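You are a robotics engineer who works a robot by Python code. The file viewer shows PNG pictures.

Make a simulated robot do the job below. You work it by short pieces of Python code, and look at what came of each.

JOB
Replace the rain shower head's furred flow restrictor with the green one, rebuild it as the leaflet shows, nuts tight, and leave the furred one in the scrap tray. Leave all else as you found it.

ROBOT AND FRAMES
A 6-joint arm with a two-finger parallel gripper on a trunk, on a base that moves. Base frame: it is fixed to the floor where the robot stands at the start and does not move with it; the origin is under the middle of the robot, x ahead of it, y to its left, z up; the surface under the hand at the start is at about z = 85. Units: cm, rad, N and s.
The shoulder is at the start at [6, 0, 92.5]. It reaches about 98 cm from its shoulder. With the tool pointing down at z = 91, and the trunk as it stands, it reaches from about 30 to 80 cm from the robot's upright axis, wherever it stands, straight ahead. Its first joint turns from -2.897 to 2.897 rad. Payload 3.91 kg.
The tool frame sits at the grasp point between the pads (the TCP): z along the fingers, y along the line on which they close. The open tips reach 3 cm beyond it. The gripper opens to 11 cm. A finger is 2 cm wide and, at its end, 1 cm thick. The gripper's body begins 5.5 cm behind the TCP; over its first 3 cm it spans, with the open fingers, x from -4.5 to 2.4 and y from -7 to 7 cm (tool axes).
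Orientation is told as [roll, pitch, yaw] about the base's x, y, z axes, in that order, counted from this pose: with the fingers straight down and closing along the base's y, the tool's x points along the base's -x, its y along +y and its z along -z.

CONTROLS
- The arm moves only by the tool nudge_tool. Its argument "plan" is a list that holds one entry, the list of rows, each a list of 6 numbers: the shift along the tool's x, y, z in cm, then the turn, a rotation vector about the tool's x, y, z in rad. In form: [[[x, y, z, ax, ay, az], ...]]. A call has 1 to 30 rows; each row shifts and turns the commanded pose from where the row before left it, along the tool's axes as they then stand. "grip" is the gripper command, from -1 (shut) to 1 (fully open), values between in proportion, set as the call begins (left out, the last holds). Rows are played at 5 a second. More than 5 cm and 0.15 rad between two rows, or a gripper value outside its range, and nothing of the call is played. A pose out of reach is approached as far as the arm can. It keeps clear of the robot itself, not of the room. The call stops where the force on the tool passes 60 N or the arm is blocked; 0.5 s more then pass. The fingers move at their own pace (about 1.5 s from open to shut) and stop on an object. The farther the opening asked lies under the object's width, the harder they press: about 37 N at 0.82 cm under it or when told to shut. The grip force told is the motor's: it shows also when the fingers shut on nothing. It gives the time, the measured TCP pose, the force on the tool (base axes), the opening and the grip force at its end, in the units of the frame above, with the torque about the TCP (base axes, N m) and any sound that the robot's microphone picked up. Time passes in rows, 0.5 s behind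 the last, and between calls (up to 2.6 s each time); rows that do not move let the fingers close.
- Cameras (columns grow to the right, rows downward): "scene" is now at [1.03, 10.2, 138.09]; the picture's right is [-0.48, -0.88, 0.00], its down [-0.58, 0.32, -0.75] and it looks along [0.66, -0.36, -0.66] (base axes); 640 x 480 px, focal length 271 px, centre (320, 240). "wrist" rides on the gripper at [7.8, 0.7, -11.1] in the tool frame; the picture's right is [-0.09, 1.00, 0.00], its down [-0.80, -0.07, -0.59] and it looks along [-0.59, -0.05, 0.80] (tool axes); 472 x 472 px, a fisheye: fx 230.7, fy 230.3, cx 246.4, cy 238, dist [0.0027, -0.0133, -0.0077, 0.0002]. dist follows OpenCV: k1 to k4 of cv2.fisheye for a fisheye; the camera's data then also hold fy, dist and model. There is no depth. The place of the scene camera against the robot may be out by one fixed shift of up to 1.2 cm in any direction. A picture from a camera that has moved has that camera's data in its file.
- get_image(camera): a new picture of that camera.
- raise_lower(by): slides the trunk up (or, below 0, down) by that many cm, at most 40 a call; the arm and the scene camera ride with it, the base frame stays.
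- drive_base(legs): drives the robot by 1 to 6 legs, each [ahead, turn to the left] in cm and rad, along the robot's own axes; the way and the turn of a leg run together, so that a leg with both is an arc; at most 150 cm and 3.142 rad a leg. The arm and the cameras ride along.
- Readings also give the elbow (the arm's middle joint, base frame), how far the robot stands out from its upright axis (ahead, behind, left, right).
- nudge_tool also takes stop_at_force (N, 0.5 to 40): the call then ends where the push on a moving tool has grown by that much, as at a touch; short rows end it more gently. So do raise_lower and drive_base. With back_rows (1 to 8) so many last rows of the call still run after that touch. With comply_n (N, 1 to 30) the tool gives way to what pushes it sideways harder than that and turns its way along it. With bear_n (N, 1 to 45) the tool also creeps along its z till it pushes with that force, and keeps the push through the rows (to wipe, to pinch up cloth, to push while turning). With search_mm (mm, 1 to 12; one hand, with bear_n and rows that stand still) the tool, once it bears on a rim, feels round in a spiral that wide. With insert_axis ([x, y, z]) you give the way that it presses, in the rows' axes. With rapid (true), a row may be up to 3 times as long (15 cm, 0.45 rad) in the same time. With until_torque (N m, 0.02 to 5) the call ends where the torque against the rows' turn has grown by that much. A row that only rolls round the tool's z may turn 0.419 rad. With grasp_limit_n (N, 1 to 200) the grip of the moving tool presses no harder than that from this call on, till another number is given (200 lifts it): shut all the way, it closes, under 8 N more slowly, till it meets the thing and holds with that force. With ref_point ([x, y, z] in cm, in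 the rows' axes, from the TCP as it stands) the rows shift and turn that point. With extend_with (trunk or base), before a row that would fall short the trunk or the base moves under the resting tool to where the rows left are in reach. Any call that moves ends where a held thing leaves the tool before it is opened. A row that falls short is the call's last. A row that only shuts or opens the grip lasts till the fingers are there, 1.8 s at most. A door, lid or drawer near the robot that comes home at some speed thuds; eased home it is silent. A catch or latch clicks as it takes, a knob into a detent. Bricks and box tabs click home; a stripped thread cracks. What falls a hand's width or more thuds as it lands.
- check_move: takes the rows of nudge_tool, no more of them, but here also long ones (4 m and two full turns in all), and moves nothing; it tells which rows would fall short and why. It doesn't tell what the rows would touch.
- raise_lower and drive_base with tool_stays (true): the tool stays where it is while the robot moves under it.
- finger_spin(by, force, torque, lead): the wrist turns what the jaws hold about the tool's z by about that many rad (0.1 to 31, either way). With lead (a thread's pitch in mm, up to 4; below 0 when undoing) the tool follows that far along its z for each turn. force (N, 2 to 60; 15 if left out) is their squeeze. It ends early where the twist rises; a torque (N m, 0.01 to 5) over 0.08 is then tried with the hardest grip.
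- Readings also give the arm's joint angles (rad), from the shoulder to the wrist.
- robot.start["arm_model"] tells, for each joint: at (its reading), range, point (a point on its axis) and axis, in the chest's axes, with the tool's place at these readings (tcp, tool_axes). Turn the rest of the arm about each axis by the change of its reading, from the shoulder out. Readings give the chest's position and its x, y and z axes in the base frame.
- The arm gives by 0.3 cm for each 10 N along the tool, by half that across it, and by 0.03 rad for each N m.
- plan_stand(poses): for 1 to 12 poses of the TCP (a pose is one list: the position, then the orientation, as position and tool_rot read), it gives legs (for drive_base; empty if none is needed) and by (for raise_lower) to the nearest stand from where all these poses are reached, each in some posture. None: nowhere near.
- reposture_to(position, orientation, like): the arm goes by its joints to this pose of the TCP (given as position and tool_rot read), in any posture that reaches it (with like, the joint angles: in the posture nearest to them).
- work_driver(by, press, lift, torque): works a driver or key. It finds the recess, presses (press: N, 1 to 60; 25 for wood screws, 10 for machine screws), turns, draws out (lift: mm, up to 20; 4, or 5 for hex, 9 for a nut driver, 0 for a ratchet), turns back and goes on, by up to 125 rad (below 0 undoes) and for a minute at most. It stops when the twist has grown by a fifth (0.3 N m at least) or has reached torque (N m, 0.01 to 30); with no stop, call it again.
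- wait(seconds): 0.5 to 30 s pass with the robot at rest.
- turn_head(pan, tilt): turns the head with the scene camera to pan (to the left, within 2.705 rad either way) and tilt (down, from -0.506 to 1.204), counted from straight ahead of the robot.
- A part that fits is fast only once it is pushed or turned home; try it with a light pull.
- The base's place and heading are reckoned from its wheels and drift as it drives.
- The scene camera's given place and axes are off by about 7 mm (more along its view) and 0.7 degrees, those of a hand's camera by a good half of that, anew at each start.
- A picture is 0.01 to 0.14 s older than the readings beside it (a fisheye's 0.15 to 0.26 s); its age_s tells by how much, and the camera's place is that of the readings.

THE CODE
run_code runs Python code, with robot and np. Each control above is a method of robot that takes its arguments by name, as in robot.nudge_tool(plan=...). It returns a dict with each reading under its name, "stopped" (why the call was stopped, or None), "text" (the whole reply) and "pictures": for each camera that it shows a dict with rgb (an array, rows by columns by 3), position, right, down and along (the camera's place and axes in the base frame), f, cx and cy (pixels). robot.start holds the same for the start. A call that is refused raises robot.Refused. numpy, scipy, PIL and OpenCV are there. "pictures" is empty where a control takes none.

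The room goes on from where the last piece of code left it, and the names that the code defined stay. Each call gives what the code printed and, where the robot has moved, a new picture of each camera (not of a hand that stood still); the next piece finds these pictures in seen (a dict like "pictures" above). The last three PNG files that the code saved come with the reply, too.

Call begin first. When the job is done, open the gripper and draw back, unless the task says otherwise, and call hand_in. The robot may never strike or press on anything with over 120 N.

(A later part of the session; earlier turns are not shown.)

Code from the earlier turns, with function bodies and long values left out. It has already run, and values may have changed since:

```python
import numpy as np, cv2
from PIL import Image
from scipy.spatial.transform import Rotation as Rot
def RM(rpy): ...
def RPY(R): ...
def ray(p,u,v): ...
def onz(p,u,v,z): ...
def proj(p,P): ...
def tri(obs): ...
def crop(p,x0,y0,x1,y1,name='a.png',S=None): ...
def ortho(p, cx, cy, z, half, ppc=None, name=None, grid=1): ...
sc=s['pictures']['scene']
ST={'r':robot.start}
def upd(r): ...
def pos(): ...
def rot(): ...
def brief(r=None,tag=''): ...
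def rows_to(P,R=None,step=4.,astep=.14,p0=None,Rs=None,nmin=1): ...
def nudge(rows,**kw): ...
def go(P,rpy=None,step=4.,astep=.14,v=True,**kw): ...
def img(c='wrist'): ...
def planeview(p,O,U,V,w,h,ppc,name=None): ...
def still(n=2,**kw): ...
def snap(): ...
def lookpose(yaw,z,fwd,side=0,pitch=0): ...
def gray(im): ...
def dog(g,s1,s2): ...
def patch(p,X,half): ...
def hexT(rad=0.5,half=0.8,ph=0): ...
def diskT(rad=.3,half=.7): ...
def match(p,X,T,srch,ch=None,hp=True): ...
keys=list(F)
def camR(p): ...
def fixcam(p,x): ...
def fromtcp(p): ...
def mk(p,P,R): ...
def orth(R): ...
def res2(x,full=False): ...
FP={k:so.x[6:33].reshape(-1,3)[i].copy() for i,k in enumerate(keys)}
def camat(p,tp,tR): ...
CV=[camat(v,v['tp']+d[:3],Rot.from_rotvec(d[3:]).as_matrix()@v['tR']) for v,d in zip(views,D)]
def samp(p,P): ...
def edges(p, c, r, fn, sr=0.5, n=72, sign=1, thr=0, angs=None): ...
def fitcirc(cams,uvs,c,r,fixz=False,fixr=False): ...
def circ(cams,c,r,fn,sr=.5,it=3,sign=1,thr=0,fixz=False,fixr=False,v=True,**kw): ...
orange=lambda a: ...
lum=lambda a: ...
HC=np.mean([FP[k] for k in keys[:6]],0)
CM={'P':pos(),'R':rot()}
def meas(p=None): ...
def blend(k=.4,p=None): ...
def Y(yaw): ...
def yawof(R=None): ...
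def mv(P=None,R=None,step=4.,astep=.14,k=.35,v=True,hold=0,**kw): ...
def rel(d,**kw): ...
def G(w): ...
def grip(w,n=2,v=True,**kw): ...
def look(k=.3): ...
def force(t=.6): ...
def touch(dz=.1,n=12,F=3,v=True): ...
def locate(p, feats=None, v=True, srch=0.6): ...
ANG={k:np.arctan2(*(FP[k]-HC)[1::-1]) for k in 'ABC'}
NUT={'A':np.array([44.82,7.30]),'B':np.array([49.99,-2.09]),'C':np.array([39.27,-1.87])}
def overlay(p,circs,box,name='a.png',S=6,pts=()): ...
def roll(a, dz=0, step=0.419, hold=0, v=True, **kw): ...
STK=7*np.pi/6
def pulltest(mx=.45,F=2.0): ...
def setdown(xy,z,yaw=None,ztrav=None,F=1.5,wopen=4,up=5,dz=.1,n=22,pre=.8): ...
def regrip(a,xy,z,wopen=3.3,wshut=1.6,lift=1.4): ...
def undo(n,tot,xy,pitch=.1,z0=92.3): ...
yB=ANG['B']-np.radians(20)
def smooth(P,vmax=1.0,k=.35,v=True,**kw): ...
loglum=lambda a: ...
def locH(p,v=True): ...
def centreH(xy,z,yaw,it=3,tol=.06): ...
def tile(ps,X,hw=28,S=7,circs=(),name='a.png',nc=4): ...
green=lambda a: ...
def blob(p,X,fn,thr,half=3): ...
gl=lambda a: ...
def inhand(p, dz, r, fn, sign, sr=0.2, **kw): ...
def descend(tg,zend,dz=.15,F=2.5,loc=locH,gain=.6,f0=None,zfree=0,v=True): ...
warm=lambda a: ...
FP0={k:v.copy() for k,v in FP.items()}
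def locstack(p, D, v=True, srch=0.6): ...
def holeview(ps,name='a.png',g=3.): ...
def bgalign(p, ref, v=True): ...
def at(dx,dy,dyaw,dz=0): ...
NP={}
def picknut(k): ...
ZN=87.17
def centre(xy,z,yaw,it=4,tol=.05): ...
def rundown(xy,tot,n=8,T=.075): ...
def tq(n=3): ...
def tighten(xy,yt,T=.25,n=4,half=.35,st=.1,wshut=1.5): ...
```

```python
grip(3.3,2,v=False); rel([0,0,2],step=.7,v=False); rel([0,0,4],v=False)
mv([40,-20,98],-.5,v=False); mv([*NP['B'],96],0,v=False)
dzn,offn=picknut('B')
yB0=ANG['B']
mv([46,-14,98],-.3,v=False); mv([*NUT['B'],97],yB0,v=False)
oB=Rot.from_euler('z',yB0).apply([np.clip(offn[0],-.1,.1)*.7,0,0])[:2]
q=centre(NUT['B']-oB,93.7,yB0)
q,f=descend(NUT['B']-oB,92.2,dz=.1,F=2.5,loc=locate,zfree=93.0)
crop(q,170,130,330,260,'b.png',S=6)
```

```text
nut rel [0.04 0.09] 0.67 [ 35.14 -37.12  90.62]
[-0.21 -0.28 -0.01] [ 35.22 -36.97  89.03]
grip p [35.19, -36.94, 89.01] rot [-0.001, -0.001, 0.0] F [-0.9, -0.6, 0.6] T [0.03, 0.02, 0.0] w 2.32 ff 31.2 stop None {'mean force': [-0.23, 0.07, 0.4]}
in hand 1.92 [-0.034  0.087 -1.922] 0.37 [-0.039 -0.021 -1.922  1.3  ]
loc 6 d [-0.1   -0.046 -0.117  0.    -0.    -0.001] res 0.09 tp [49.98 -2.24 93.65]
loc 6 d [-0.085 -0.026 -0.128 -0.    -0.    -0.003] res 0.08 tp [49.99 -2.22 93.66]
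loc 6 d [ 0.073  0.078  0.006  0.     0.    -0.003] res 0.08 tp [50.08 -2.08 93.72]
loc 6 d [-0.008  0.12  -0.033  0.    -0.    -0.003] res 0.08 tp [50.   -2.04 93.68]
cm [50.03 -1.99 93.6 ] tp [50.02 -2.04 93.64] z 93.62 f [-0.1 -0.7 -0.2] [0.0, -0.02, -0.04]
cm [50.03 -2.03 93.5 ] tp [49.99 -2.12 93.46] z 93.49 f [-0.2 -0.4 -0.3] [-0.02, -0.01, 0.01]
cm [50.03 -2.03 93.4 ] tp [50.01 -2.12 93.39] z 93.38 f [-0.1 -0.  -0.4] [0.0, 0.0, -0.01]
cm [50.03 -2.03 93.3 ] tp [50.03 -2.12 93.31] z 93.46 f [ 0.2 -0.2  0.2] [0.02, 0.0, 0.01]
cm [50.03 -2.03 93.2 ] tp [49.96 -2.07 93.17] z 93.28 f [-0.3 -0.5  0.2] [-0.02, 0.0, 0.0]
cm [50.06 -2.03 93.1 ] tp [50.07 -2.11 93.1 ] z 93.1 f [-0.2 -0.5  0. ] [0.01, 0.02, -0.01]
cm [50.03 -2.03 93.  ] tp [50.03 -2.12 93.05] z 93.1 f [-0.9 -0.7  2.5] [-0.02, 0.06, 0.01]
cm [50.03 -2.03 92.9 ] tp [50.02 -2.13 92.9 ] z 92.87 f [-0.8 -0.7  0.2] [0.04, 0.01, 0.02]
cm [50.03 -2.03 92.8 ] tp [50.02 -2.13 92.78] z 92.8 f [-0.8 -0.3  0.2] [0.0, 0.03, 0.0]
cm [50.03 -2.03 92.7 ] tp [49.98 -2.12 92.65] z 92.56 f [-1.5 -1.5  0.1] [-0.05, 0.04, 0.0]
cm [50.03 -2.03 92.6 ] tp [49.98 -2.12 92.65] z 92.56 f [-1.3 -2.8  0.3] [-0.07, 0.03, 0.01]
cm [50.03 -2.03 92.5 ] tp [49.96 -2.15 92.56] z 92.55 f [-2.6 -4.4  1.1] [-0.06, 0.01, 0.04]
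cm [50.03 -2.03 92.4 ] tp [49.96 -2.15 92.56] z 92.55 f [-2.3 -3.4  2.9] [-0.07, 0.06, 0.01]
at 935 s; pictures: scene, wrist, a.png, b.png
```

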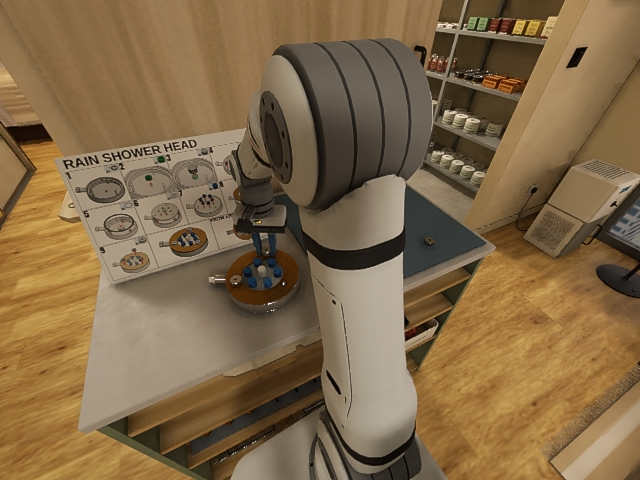

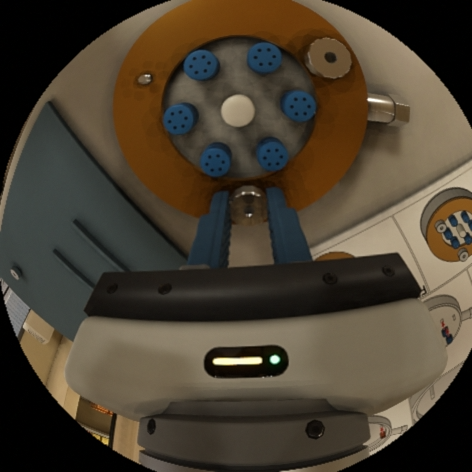

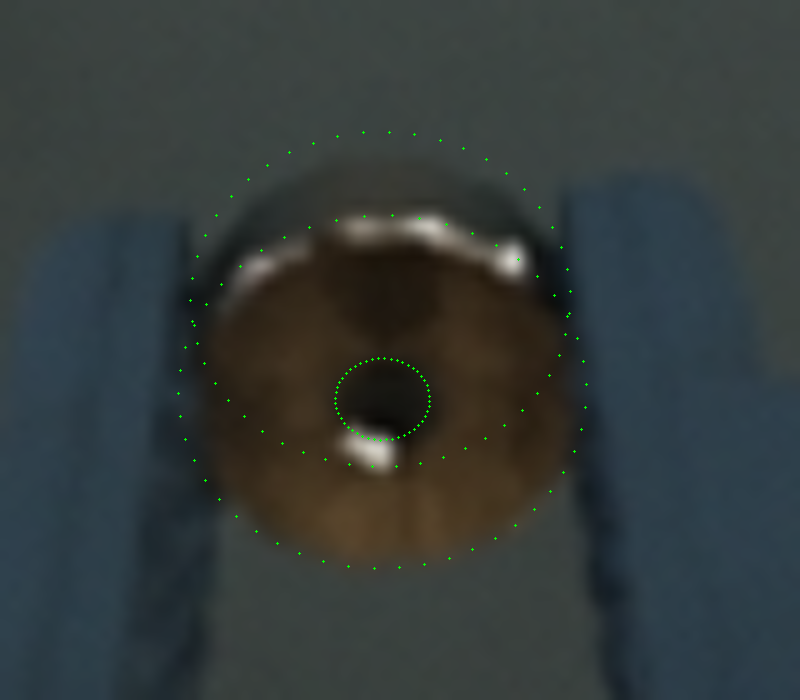

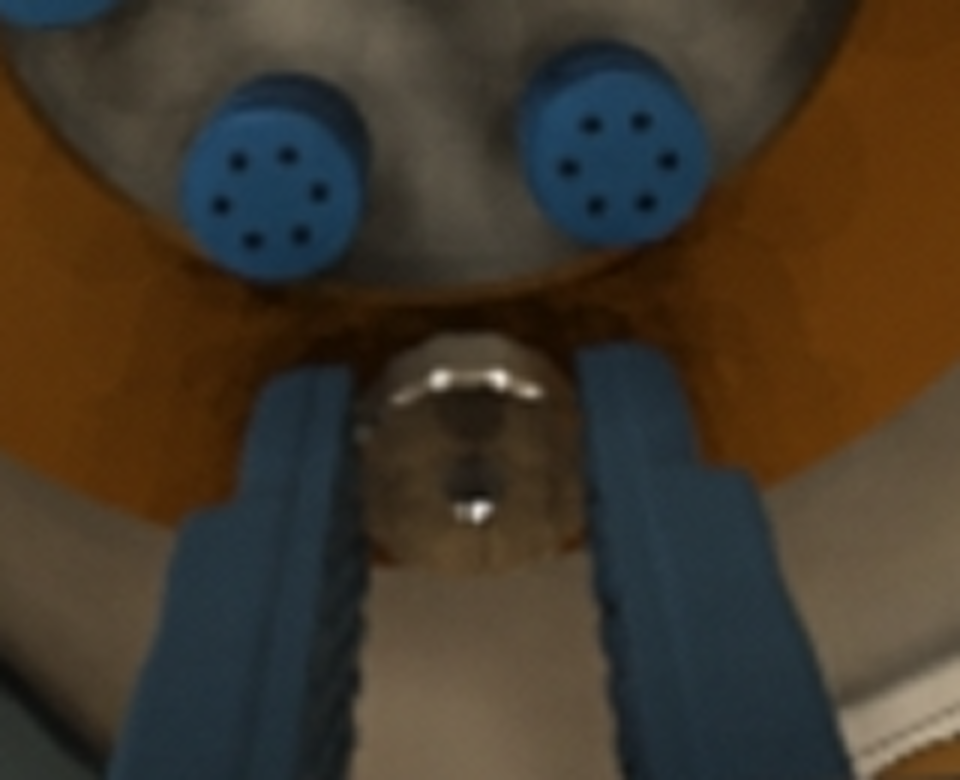

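```python
def nullside(n=3):
    for i in range(n):
        f=force()
        if np.abs(f[:2]).max()<1.2: break
        rel([*np.clip(f[:2]*.025,-.1,.1),0],k=0,v=False)
    print('side',force(),CM['P'].round(2),pos())
def startnut(ystart):
    nullside()
    if ystart-yawof()>.05: roll(ystart-yawof(),step=.3); nullside()
    for i in range(3):
        f=force()
        if f[2]>2: break
        rel([0,0,-.06],k=0,v=False)
    for i in range(7):
        r=roll(-STK/7,dz=-.1*STK/7/2/np.pi,step=.27)
        if abs(r['torque'][2])>.15: break
    print(force()); rel([0,0,.1],k=0,v=False); o=pulltest(); print(o,pos()); return not o[0]
ok=startnut(yB+STK)
if ok: tB,hit=rundown(NUT['B']+[.02,-.05],STK)
```

```text
side [-0.88 -0.94  4.86] [49.99 -2.08 92.4 ] [49.98 -2.05 92.55]
 p [49.94, -2.04, 92.39] rot [0.001, -0.002, 2.77] F [0.9, 3.0, -0.5] T [-0.01, -0.02, -0.45] w 2.44 ff 34.7 stop None {}
side [-0.19  0.36  0.48] [50.01 -2.01 92.4 ] [49.94 -2.04 92.39]
 p [49.95, -2.03, 92.38] rot [-0.001, 0.001, 2.256] F [-0.2, -0.3, 1.8] T [0.02, 0.02, 0.02] w 2.44 ff 33.9 stop None {}
 p [49.96, -2.02, 92.38] rot [0.0, -0.002, 1.735] F [0.4, 1.1, 2.4] T [0.0, 0.02, 0.04] w 2.44 ff 35.2 stop None {}
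 p [49.98, -2.02, 92.37] rot [0.0, -0.002, 1.207] F [0.5, -0.1, 2.6] T [0.02, 0.02, 0.0] w 2.44 ff 33.7 stop None {}
 p [49.99, -2.03, 92.36] rot [0.002, -0.003, 0.687] F [-0.7, 0.1, 3.6] T [0.0, 0.02, 0.06] w 2.44 ff 34.7 stop None {}
 p [49.99, -2.05, 92.35] rot [0.003, -0.001, 0.161] F [0.0, -0.2, 3.7] T [0.01, 0.03, 0.01] w 2.44 ff 34.9 stop None {}
 p [49.99, -2.06, 92.34] rot [0.002, -0.001, -0.359] F [0.4, -0.8, 1.9] T [-0.01, 0.04, 0.03] w 2.44 ff 33.9 stop None {}
 p [50.07, -2.12, 92.39] rot [0.001, -0.001, -0.884] F [-0.3, -0.7, 0.9] T [-0.04, -0.04, 0.01] w 2.44 ff 34.6 stop None {}
[-0.46 -0.24  0.71]
(False, array([-0.66, -0.24,  0.52]), [-5.3]) [50.07 -2.11 92.39]
turns 1.17 w 2.38 [50.03 -2.08 92.46] [0.04, 0.03, 0.04, -0.01] [-2.8, 1.0, 0.3]
turns 1.75 w 2.46 [50.02 -2.03 92.66] [-0.01, -0.04, 0.04, 0.02] [-3.7, 2.6, -2.6]
turns 2.33 w 2.44 [49.95 -1.93 92.38] [0.02, 0.04, 0.03, 0.04] [-2.0, 5.5, 0.6]
turns 2.92 w 2.34 [49.94 -2.03 92.39] [0.05, 0.04, 0.06, 0.03, 0.05, 0.03, 0.01, 0.01, 0.01, 0.0] [-1.9, 4.0, -0.6]
turns 3.50 w 2.47 [49.79 -2.15 92.5 ] [0.01, 0.06, 0.04, 0.02, 0.03, 0.0, 0.01, 0.0, 0.04, 0.02] [-3.0, 1.3, 0.1]
turns 4.08 w 2.47 [50.01 -2.08 92.31] [0.01, 0.04, 0.04, 0.03, 0.04, 0.05, 0.03, 0.02, 0.08, 0.14] rise; yaw -0.89 left -0.0
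at 1029 s; pictures: scene, wrist
```

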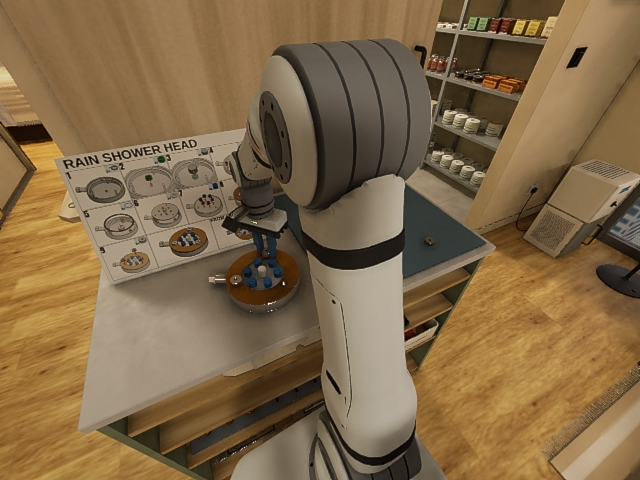

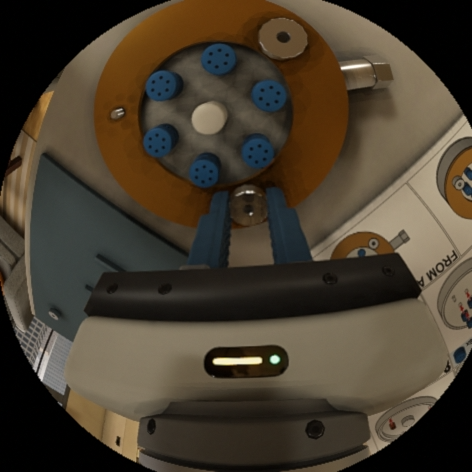

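```python
print(tighten(NUT['B']+[.02,-.03],ANG['B'],T=.24,n=4))
grip(3.3,2,v=False); rel([0,0,2],step=.7,v=False); rel([0,0,4],v=False)
mv([40,-25,98],0,v=False); mv([*NP['C'],96],0,v=False)
dzn,offn=picknut('C')
yC0=ANG['C']+np.pi+np.radians(18)
mv([38,-16,98],.4,v=False); mv([*NUT['C'],97],yC0,v=False)
q=centre(NUT['C'],93.7,yC0)
overlay(q,[([*NUT['C'],89.65],.3),([*NUT['C'],88.85],.36),([*HC[:2],88.8],8.45)]+[(FP[k],.9) for k in keys[:6]],(160,120,340,270),S=6,name='b.png')
```

```text
0.70 2.35 [0.2, 0.19, 0.18, 0.16, 0.22, 0.19, 0.24] lag 0.009 [-1.1, 0.2, -0.1] 2.35
1.10 2.4 [0.23, 0.22, 0.23, 0.27] lag 0.005 [1.0, 2.6, 0.3] 2.4
True
nut rel [-35.32 304.63] 0.0 [28.66 69.6  97.49]
Traceback (most recent call last):
  File "code63", line 5, in <module>
    dzn,offn=picknut('C')
             ~~~~~~~^^^^^
  File "code55", line 16, in picknut
    assert np.abs(e).max()<.45
           ^^^^^^^^^^^^^^^^^^^
AssertionError
at 1057 s; pictures: scene, wrist
```

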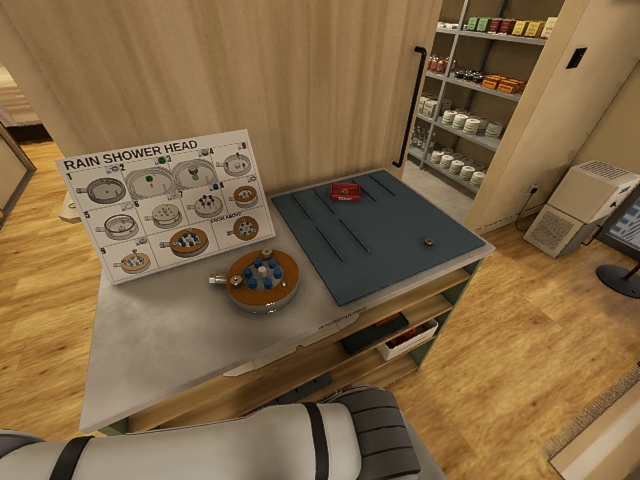

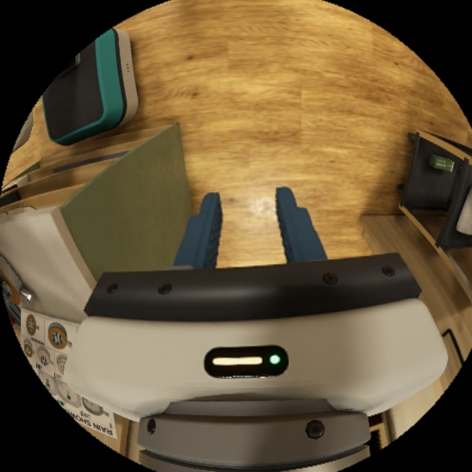

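```python
print(ST['r']['text'])
_mv=mv
def mv(P=None,R=None,**kw):
    if P is not None:
        P=np.array(P,float); assert 25<P[0]<72 and -55<P[1]<75 and 88.5<P[2]<120, P
    r=_mv(P,R,**kw)
    if np.linalg.norm(pos()-CM['P'])>1: print('SHORT',pos(),CM['P']); blend(1); raise RuntimeError('fell short')
    return r
NP['C']=np.array([35.08,-44.04])
now=img('scene')
Image.fromarray(np.hstack([cv2.resize(p['rgb'][110:340,40:360],None,fx=2.4,fy=2.4,interpolation=cv2.INTER_CUBIC) for p in (sc,now)])).save('a.png')
upd(robot.turn_head(pan=0.9,tilt=0.75)); p=img('scene'); Image.fromarray(p['rgb']).save('b.png')
upd(robot.turn_head(pan=-0.504,tilt=0.723))
blend(1); print(CM['P'],RPY(CM['R']))
```

```text
clock: 1056.8
position: [28.69, 69.6, 97.47]
tool_rot: [0.004, 0.001, -0.006]
wrist_force: [-0.3, 0.0, -0.2]
torque: [0.03, 0.0, 0.01]
width: 3.62
finger_force: 0.0
joint angles: [-1.255, 1.126, 0.0, 0.234, 0.002, 1.78, 1.26]
elbow: [17.67, 35.85, 106.53]
out of reach, approached as far as the arm can: row 1 (row 1: the arm is stretched; short by 3.9 cm and 0.0 rad)
joints allow a turn about the tool's z of: [1.745, -4.189]
trunk travel left (down, up): [-35.0, 26.0]
robot x, y, heading: [0.11, 0.07, 0.0]
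stands out: [33.6, 26.0, 75.2, 26.3]
chest position: [-0.05, 0.03, 92.74]
chest axes: [[1.0, 0.0001, -0.0001], [-0.0001, 1.0, -0.0003], [0.0001, 0.0003, 1.0]]
head pan, tilt: [-0.504, 0.723]
[28.69 69.59 97.48] [ 0.004  0.001 -0.006]
at 1061 s; pictures: scene, wrist, a.png, b.png
```

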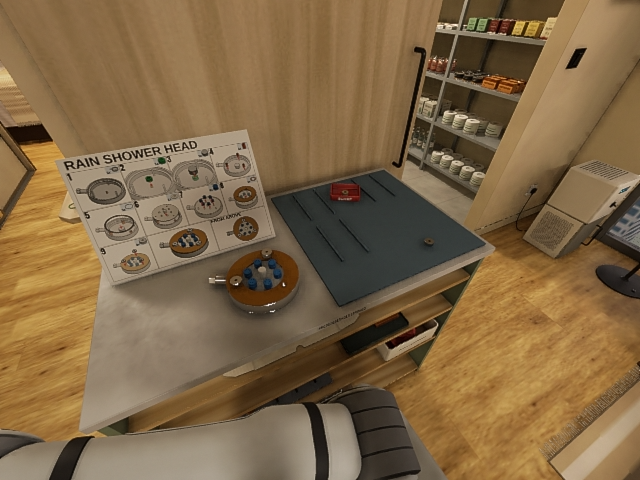

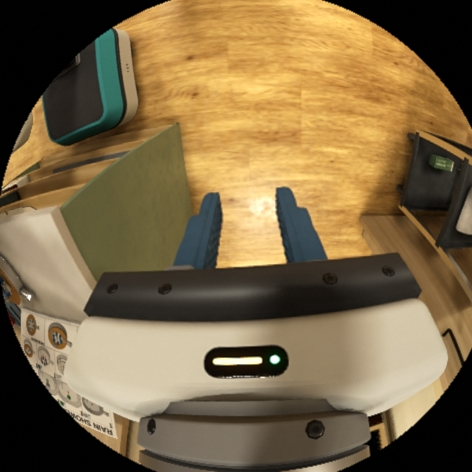

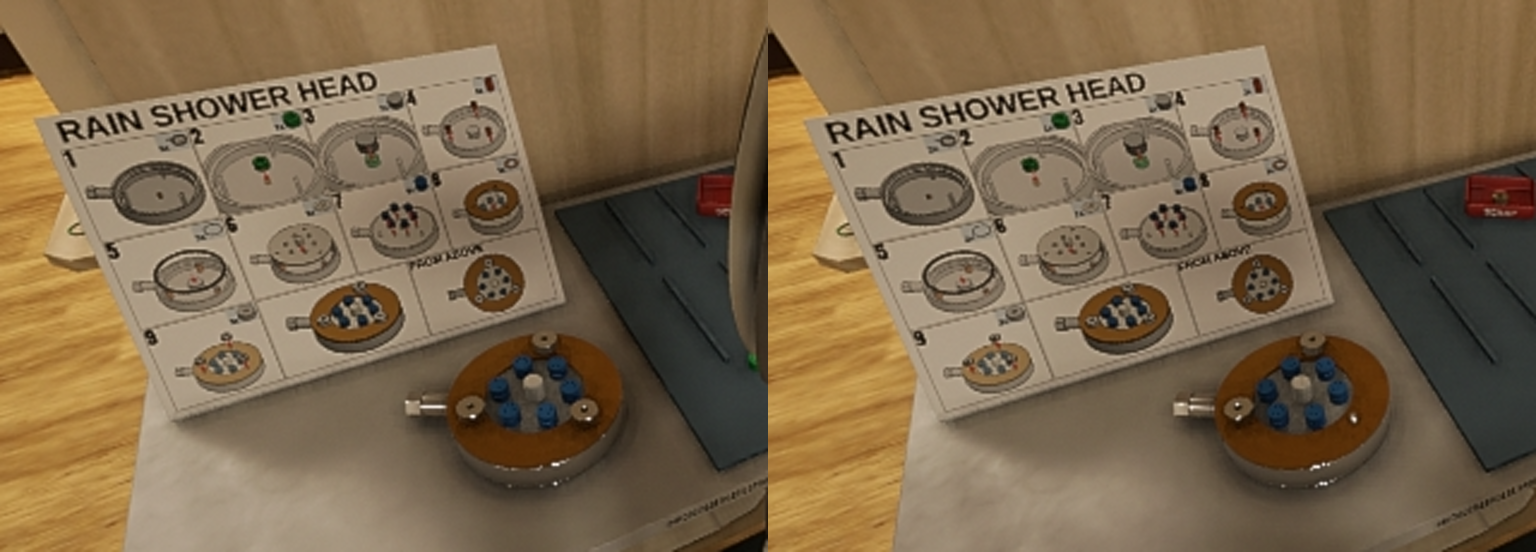

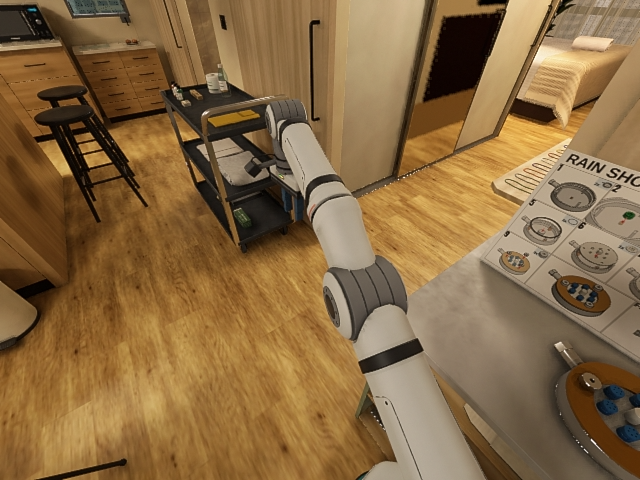

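```python
mv([28.7,63,99],0,k=.9,hold=1); mv([38,30,102],0,k=.7); mv([42,-10,101],0,k=.6,hold=2); 
mv([41.5,-44,95],0,v=False,hold=3); p=look(); Yy,qq=match(p,np.r_[NP['C'],ZN],diskT(),.8,hp=False); print(Yy,qq)
assert qq>.8 and np.linalg.norm(Yy[:2]-NP['C'])<.4
dzn,offn=picknut('C')
yC0=ANG['C']+np.pi+np.radians(18)
mv([38,-16,98],.4,v=False); mv([*NUT['C'],97],yC0,v=False)
mv([*NUT['C'],93.8],yC0,hold=3); q=locate(look(0))
overlay(q,[([*NUT['C'],89.65],.3),([*NUT['C'],88.85],.36),([*HC[:2],88.8],8.45)]+[(FP[k],.9) for k in keys[:6]],(160,120,340,270),S=6,name='b.png')
```

```text
p [28.57, 62.93, 98.98] rot [0.001, 0.001, 0.005] F [-0.7, -0.2, 0.1] T [0.01, -0.02, 0.01] w 3.62 ff 0.1 stop None {}
 p [37.96, 29.95, 102.07] rot [0.005, -0.003, -0.002] F [0.4, 0.0, 0.4] T [0.01, -0.02, 0.0] w 3.62 ff 0.0 stop None {}
 p [41.92, -9.99, 101.21] rot [-0.002, 0.0, -0.001] F [-0.3, -0.1, -0.1] T [-0.01, 0.01, 0.01] w 3.62 ff 0.1 stop None {'mean force': [-0.07, -0.61, -0.08]}
[ 35.12118154 -44.0130155   87.17      ] 0.9816994
nut rel [-0.02 -0.06] 0.73 [ 35.05 -44.02  90.68]
[-0.02 -0.33 -0.03] [ 35.09 -44.09  88.98]
grip p [35.09, -44.09, 88.97] rot [-0.003, 0.002, -0.002] F [-0.7, -0.3, 0.0] T [0.0, 0.02, 0.0] w 2.48 ff 35.9 stop None {'mean force': [-0.01, -0.07, -0.11]}
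in hand 1.91 [-0.033  0.052 -1.906] 0.43 [-0.012 -0.037 -1.906  1.3  ]
 p [39.3, -1.81, 93.85] rot [0.0, -0.002, 0.817] F [-0.1, 0.0, 0.6] T [0.01, -0.01, -0.03] w 2.48 ff 36.1 stop None {'mean force': [0.38, -0.16, -0.83]}
loc 1 d [-0.053 -0.014 -0.002 -0.     0.     0.   ] res 0.0 tp [39.28 -1.86 93.87]
at 1082 s; pictures: scene, wrist, a.png, b.png
```

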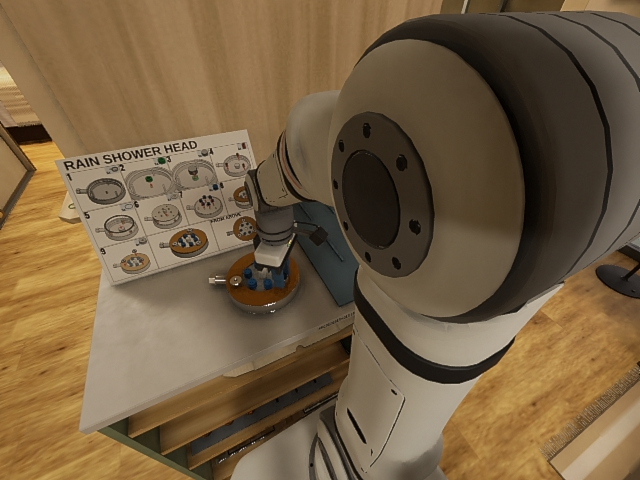

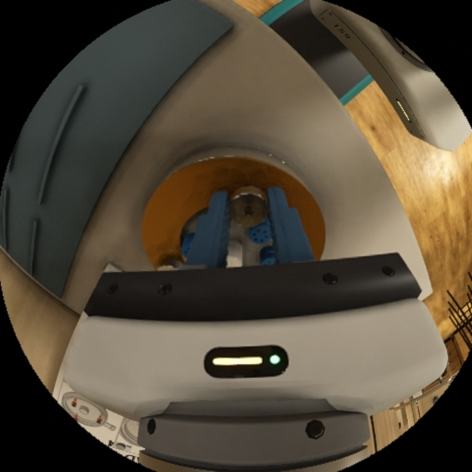

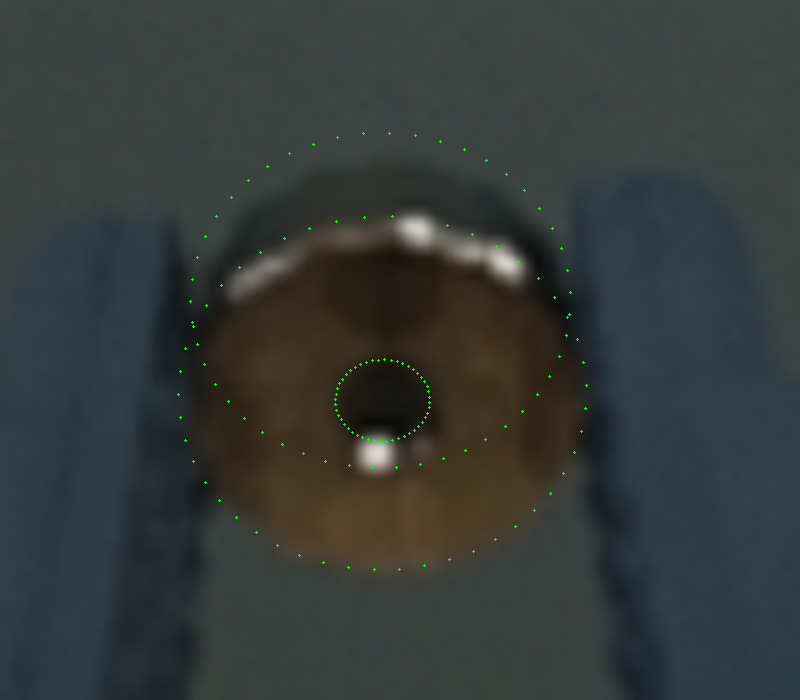

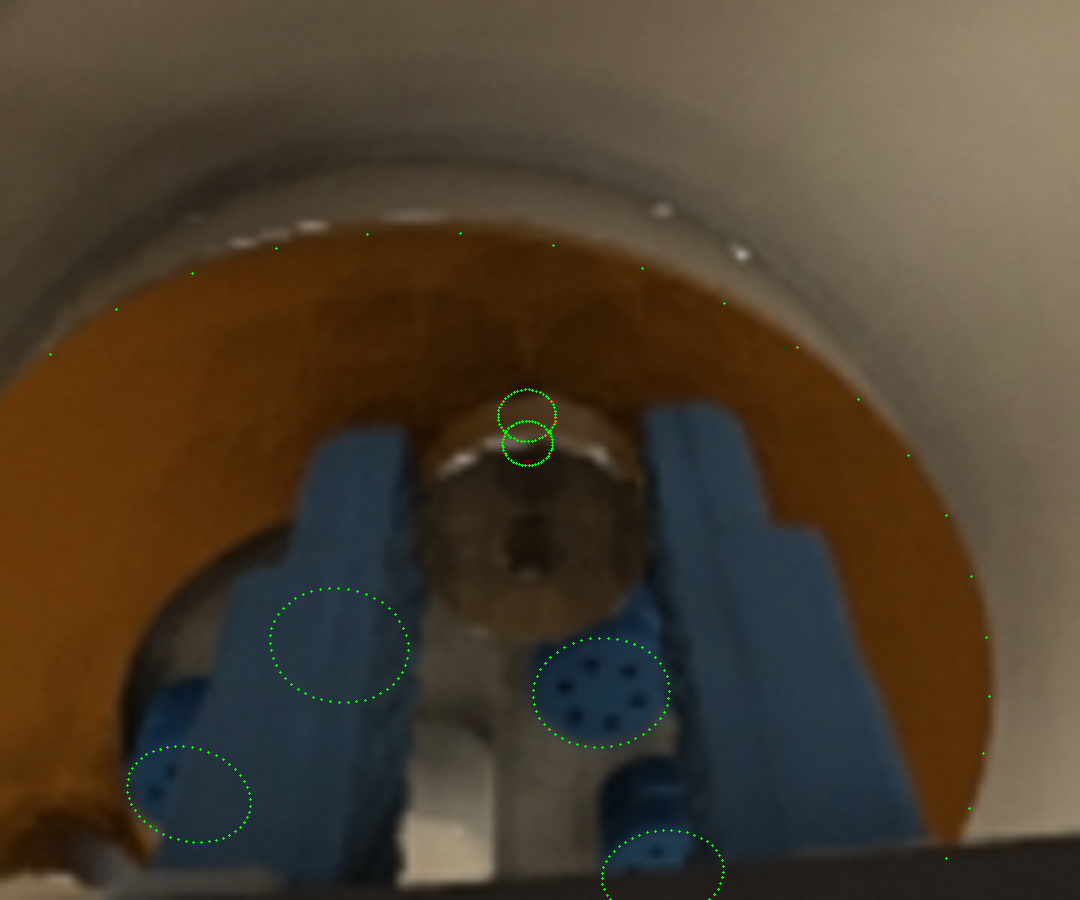

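```python
def locsafe(p,v=False):
    try: return locate(p,v=v)
    except Exception: return p
q,f=descend(NUT['C'],92.2,dz=.1,F=2.8,loc=locsafe,zfree=93.1,gain=.45)
crop(q,170,130,330,260,'b.png',S=6)
```

```text
cm [39.28 -1.85 93.72] tp [39.28 -1.88 93.79] z 93.77 f [0.  0.1 0.1] [0.01, -0.03, 0.0]
cm [39.28 -1.85 93.62] tp [39.31 -1.85 93.7 ] z 93.71 f [ 0.4  0.3 -0.2] [-0.03, 0.0, 0.04]
cm [39.28 -1.85 93.52] tp [39.32 -1.85 93.53] z 93.55 f [-0.1 -0.   0.3] [0.03, 0.02, -0.01]
cm [39.28 -1.85 93.42] tp [39.29 -1.83 93.48] z 93.5 f [ 0.2 -0.   0.6] [0.02, 0.01, -0.01]
cm [39.28 -1.85 93.32] tp [39.32 -1.8  93.3 ] z 93.27 f [-0.   0.2  0. ] [-0.02, -0.01, 0.01]
cm [39.28 -1.88 93.22] tp [39.28 -1.85 93.25] z 93.24 f [-0.3  0.2  0.4] [0.0, 0.03, 0.01]
cm [39.28 -1.88 93.12] tp [39.25 -1.91 93.24] z 93.26 f [-0.6  0.1  0.2] [0.03, -0.02, -0.01]
cm [39.28 -1.88 93.02] tp [39.25 -1.91 93.14] z 93.16 f [-0.7 -1.   2.5] [-0.08, 0.01, 0.02]
cm [39.28 -1.88 92.92] tp [39.25 -1.92 92.98] z 92.99 f [-0.5 -0.1  0.2] [0.0, -0.01, 0.03]
cm [39.28 -1.88 92.82] tp [39.24 -1.94 92.95] z 92.97 f [-0.9 -3.1  1.4] [-0.09, 0.03, -0.06]
cm [39.28 -1.88 92.72] tp [39.29 -1.92 92.72] z 92.84 f [-0.2 -0.9  0.2] [-0.04, 0.02, -0.01]
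cm [39.28 -1.88 92.62] tp [39.29 -1.92 92.72] z 92.84 f [-0.3 -0.7  0.3] [-0.06, -0.01, 0.01]
cm [39.28 -1.88 92.52] tp [39.24 -1.99 92.66] z 92.61 f [-1.8 -3.2  1.4] [-0.08, 0.04, -0.02]
cm [39.28 -1.88 92.42] tp [39.24 -1.99 92.65] z 92.61 f [-1.5 -2.7  3.6] [-0.06, 0.1, -0.02]
at 1098 s; pictures: scene, wrist, b.png
```

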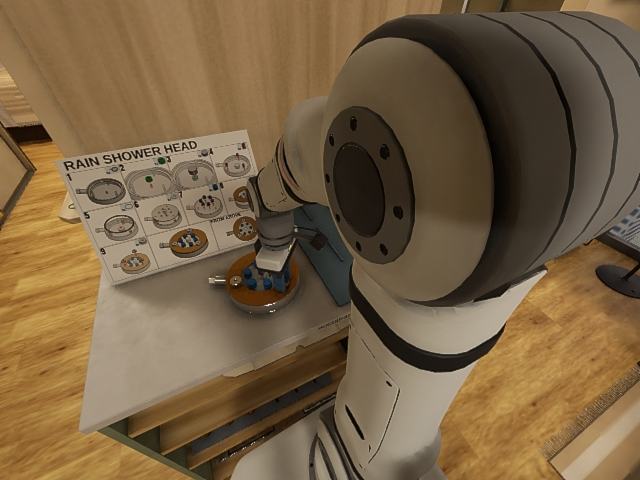

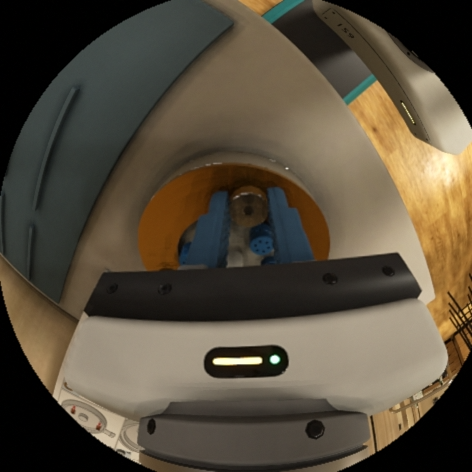

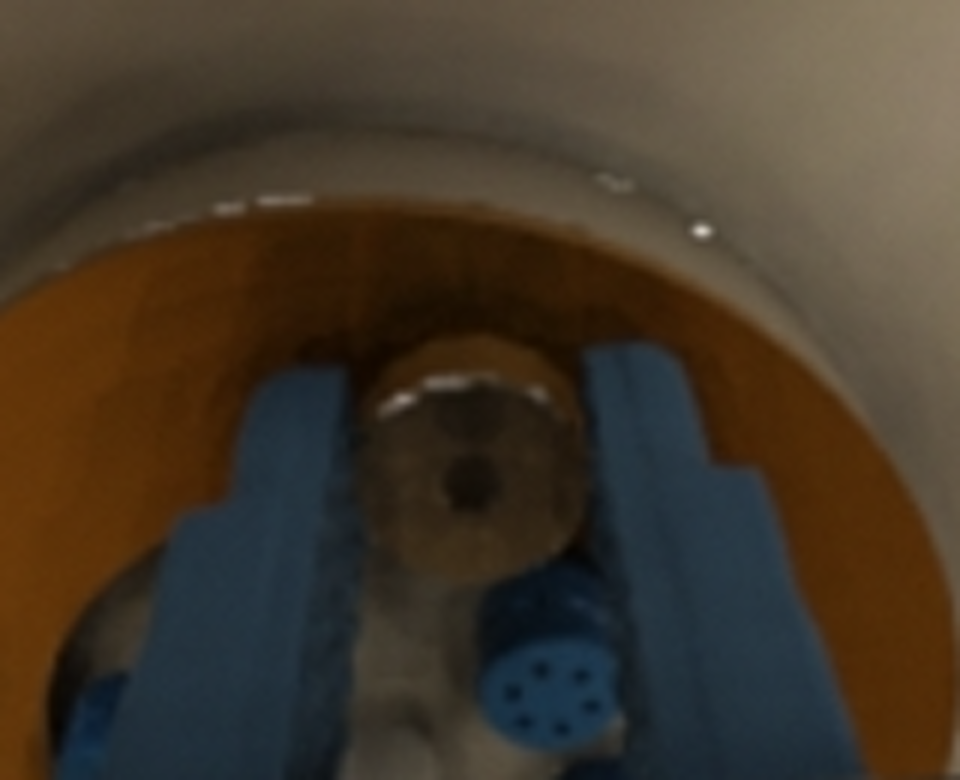

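```python
ok=startnut(yawof())
if ok:
    tC,hit=rundown(NUT['C']+[-.04,-.07],STK)
    print(hit,yawof())
```

```text
side [-0.75 -0.28  2.79] [39.24 -1.96 92.42] [39.28 -1.94 92.61]
 p [39.27, -1.93, 92.6] rot [-0.003, -0.001, 0.296] F [-2.2, -0.3, 2.0] T [-0.03, 0.03, 0.01] w 2.48 ff 35.5 stop None {}
 p [39.28, -1.92, 92.59] rot [-0.003, -0.002, -0.225] F [-1.0, -0.6, 3.1] T [0.01, 0.05, 0.05] w 2.48 ff 36.0 stop None {}
 p [39.28, -1.92, 92.58] rot [-0.002, -0.001, -0.747] F [-1.3, -0.8, 3.4] T [0.0, 0.03, 0.0] w 2.48 ff 35.4 stop None {}
 p [39.29, -1.92, 92.58] rot [-0.002, -0.002, -1.275] F [-0.3, -0.6, 3.0] T [0.03, 0.02, 0.06] w 2.48 ff 35.9 stop None {}
 p [39.29, -1.92, 92.57] rot [0.002, -0.001, -1.798] F [-1.5, -0.4, 3.4] T [0.03, 0.0, 0.02] w 2.48 ff 36.0 stop None {}
 p [39.3, -1.92, 92.56] rot [-0.001, -0.001, -2.321] F [-0.5, -0.5, 2.6] T [-0.03, 0.0, 0.06] w 2.48 ff 35.9 stop None {}
 p [39.27, -1.94, 92.6] rot [0.0, -0.002, -2.843] F [-0.2, -0.4, 2.8] T [-0.01, -0.01, 0.04] w 2.48 ff 35.8 stop None {}
[-0.38 -0.43  2.92]
(False, array([-0.35,  0.13,  0.34]), [-5.7]) [39.27 -1.94 92.6 ]
turns 1.17 w 2.47 [39.36 -1.95 92.68] [0.04, 0.04, 0.03, 0.05] [1.6, 2.9, 0.9]
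turns 1.75 w 2.31 [39.27 -1.89 92.55] [0.02, 0.04, 0.06, 0.03] [1.2, 3.5, -0.5]
turns 2.33 w 2.46 [39.32 -1.94 92.37] [0.06, 0.07, 0.06, -0.01] [2.5, -0.5, 0.0]
turns 2.92 w 2.47 [39.28 -1.86 92.43] [0.02, 0.01, 0.03, -0.01, 0.07, 0.03, 0.02, 0.01, 0.01, 0.01] [0.6, 4.1, 1.2]
turns 3.50 w 2.32 [39.35 -2.   92.55] [0.0, 0.02, 0.02, 0.04, 0.01, 0.02, 0.05, 0.01, 0.05, 0.04] [2.1, 3.8, 0.6]
turns 4.02 w 2.47 [39.2  -1.92 92.2 ] [0.07, 0.04, 0.07, 0.0, 0.04, 0.05, 0.04, 0.08, 0.08] rise; yaw -2.48 left 0.37
True -2.4832463611068496
at 1179 s; pictures: scene, wrist
```

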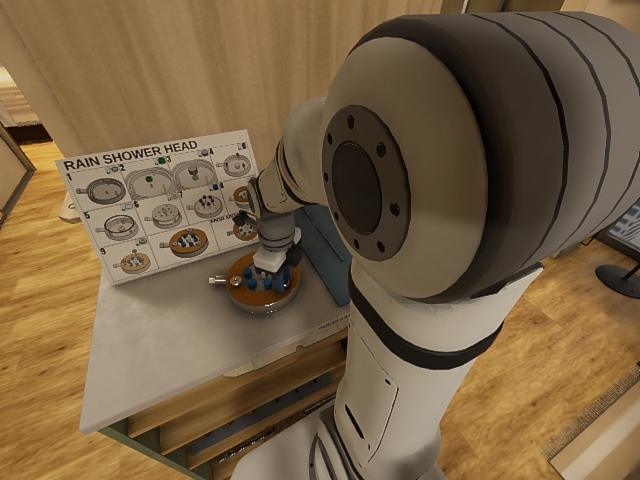

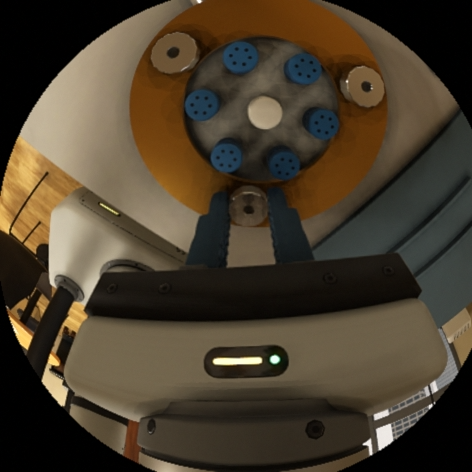

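```python
print(tighten(NUT['C']+[-.02,-.06],ANG['C']+np.pi,T=.245,n=5))
```

```text
0.70 2.36 [0.12, 0.12, 0.15, 0.12, 0.15, 0.13, 0.16] lag 0.004 [0.8, -0.8, -0.5] 2.36
1.40 2.39 [0.16, 0.18, 0.22, 0.22, 0.23, 0.24, 0.27] lag 0.008 [-1.6, 6.1, 0.2] 2.39
True
at 1197 s; pictures: scene, wrist
```

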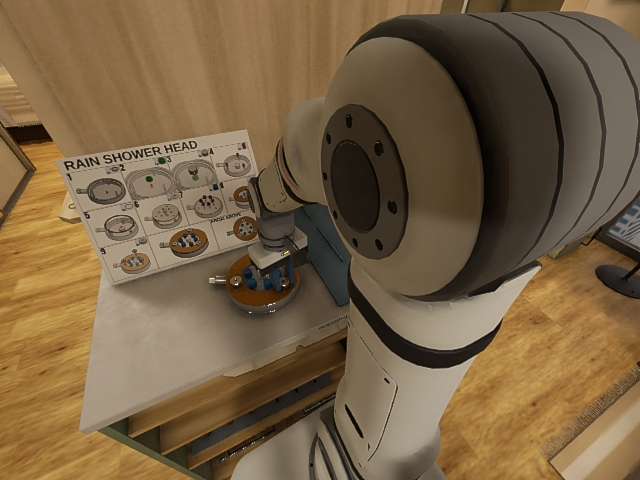

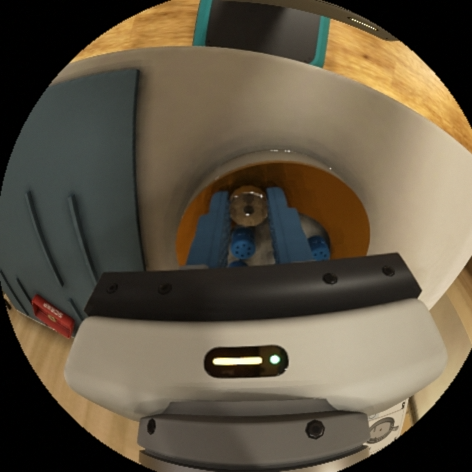

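```python
grip(3.3,2,v=False); rel([0,0,2],step=.7,v=False); rel([0,0,2],v=False)
for k,yaw in (('A',ANG['A']+.1),('B',ANG['B']+.1)):
    mv([*NUT[k],96],yaw,v=False); q=centre(NUT[k],94.0,yaw,tol=.07,it=3)
    rel([0,0,92.33-q['tp'][2]],k=0,step=.6,hold=1,v=False); f=force(); assert abs(f[2])<2
    grip(1.5,4,v=False); log=[]
    for i in range(3):
        r=roll(-.07,v=False); log.append(r['torque'][2])
        if log[-1]>.21: break
    print(k,log,r['wrist_force'],r['width'])
    grip(3.3,2,v=False); rel([0,0,2],step=.7,v=False); rel([0,0,2],v=False)
V9=[]
for a in [(0,98,5,0),(1.2,97,3,0),(-1.2,97,3,0),(0,99,2,0,-0.45)]:
    P,R=lookpose(*a); mv(P,R,v=False,hold=3,grip=1); V9.append(locate(look()))
for k in 'ABC':
    print(k,'before',FP0[k].round(2),end=' now '); circ(V9,FP0[k],1.33,orange,sr=.25,sign=-1)
circ(V9,[*HC[:2],88.8],8.45,orange,sr=.3)
Image.fromarray(np.vstack([np.hstack([ortho(p,*HC[:2],89.5,10,ppc=26,grid=0) for p in ps]) for ps in ([V9[0],V9[1],V9[3]],[CV[2],CV[5],CV[13]])])).save('a.png')
```

```text
loc 6 d [-0.049 -0.096  0.02   0.     0.    -0.002] res 0.09 tp [44.91  7.11 94.  ]
loc 6 d [ 0.078 -0.069  0.     0.     0.    -0.001] res 0.08 tp [44.89  7.25 93.98]
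A [0.18, 0.23] [-1.7, -3.1, 0.7] 2.48
loc 6 d [-0.038 -0.006  0.016  0.    -0.    -0.003] res 0.07 tp [49.86 -2.12 93.91]
loc 6 d [-0.03  -0.003  0.009  0.    -0.    -0.003] res 0.06 tp [49.87 -2.11 93.93]
loc 6 d [-0.074 -0.129 -0.054 -0.    -0.    -0.002] res 0.09 tp [50.03 -2.07 93.9 ]
B [0.22] [-0.8, -2.4, 0.7] 2.31
loc 6 d [ 0.005 -0.118 -0.036  0.    -0.    -0.   ] res 0.07 tp [48.91  1.12 98.01]
loc 6 d [ 0.039 -0.027 -0.126  0.     0.001 -0.004] res 0.09 tp [45.11  3.92 97.01]
loc 6 d [ 0.074  0.009  0.014 -0.     0.     0.001] res 0.05 tp [45.11 -1.59 97.06]
loc 6 d [ 0.016 -0.027 -0.048  0.001 -0.001  0.002] res 0.05 tp [45.98  1.07 98.96]
A before [44.82  7.3  90.18] now [44.86   7.262 90.172  1.351] err 0.029 276
B before [49.98 -2.09 90.2 ] now [50.01  -2.139 90.198  1.345] err 0.029 264
C before [39.27 -1.87 90.27] now [39.294 -1.91  90.226  1.329] err 0.011 276
[44.707  1.084 88.728  8.471] err 0.013 288
at 1233 s; pictures: scene, wrist, a.png
```

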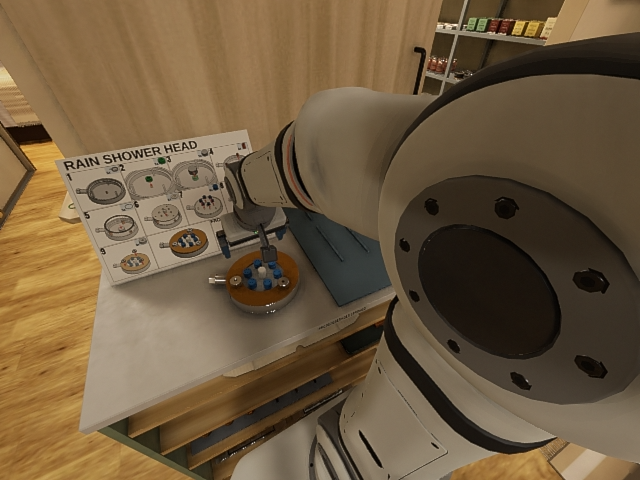

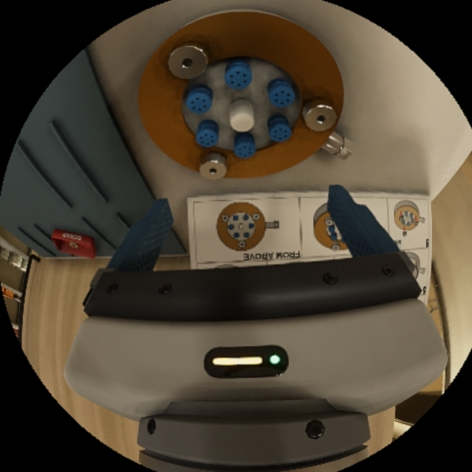

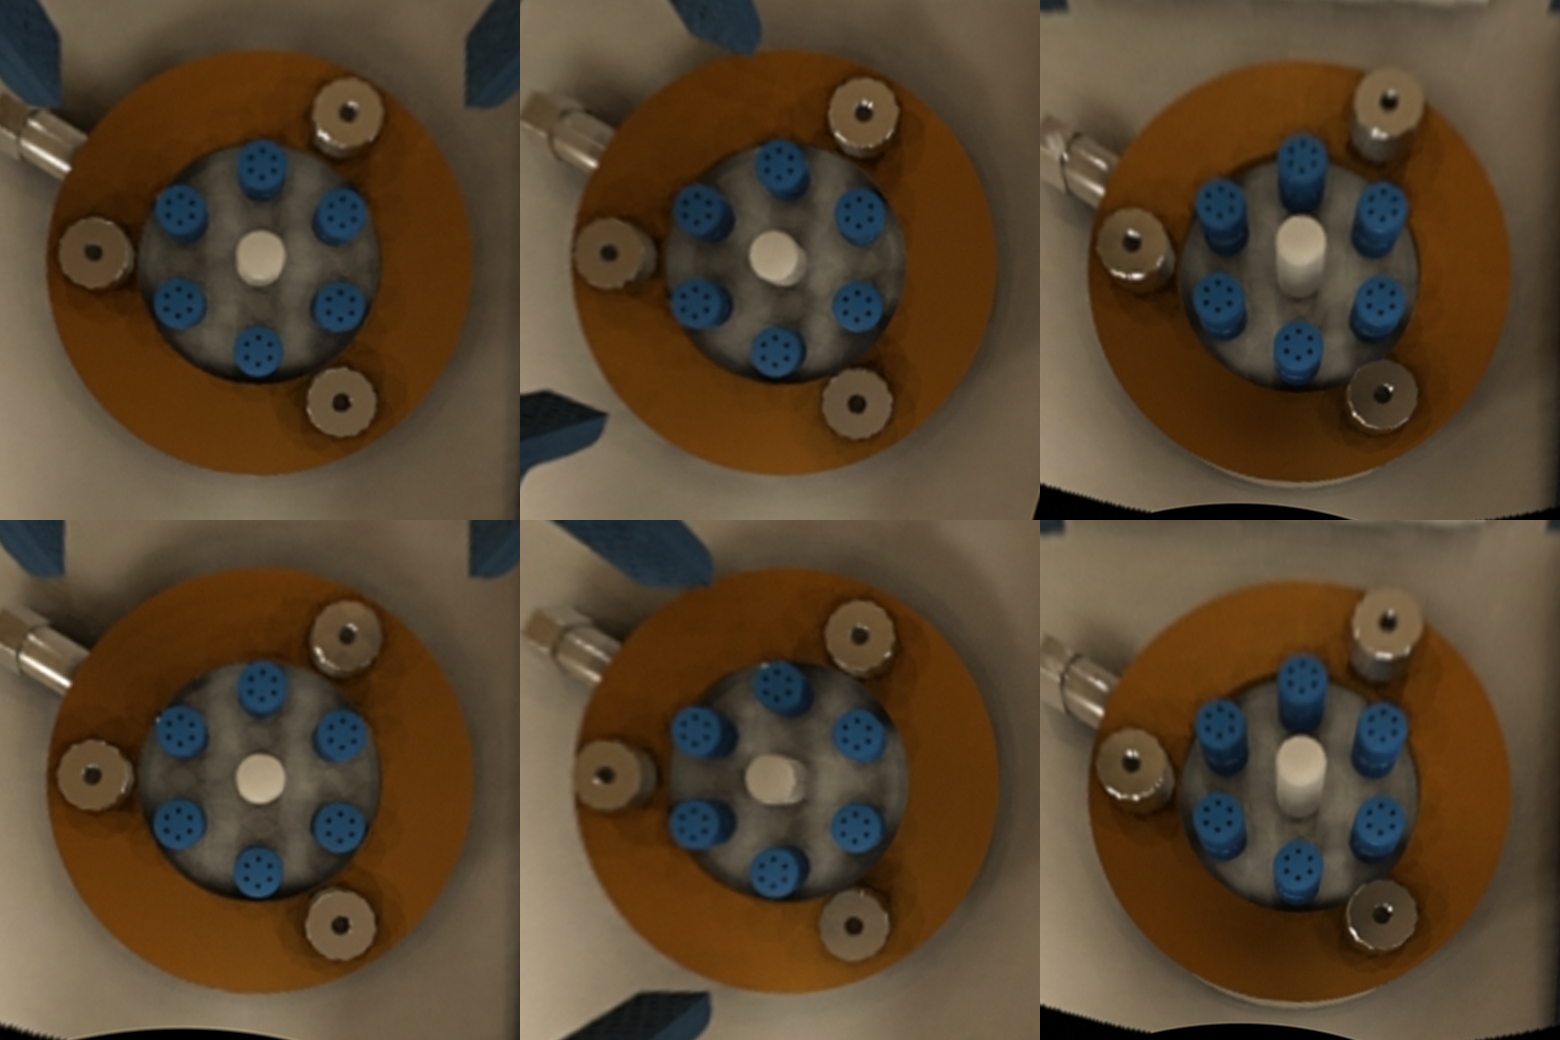

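```python
mv([46,-5,108],0,v=False); mv([58,-35,112],0,v=False,hold=3); e1=look()
ortho(e1,55,-30,86,32,name='a.png',grid=0)
mv([30,-31,108],0,hold=3,grip=1); print(force(2))
```

```text
p [30.12, -30.94, 107.83] rot [0.0, 0.005, 0.001] F [-0.6, -0.3, 0.7] T [-0.01, 0.01, 0.02] w 10.96 ff 0.0 stop None {'mean force': [-0.23, -0.18, -0.22]}
[-0.15  0.    0.13]
at 1242 s; pictures: scene, wrist, a.png
```

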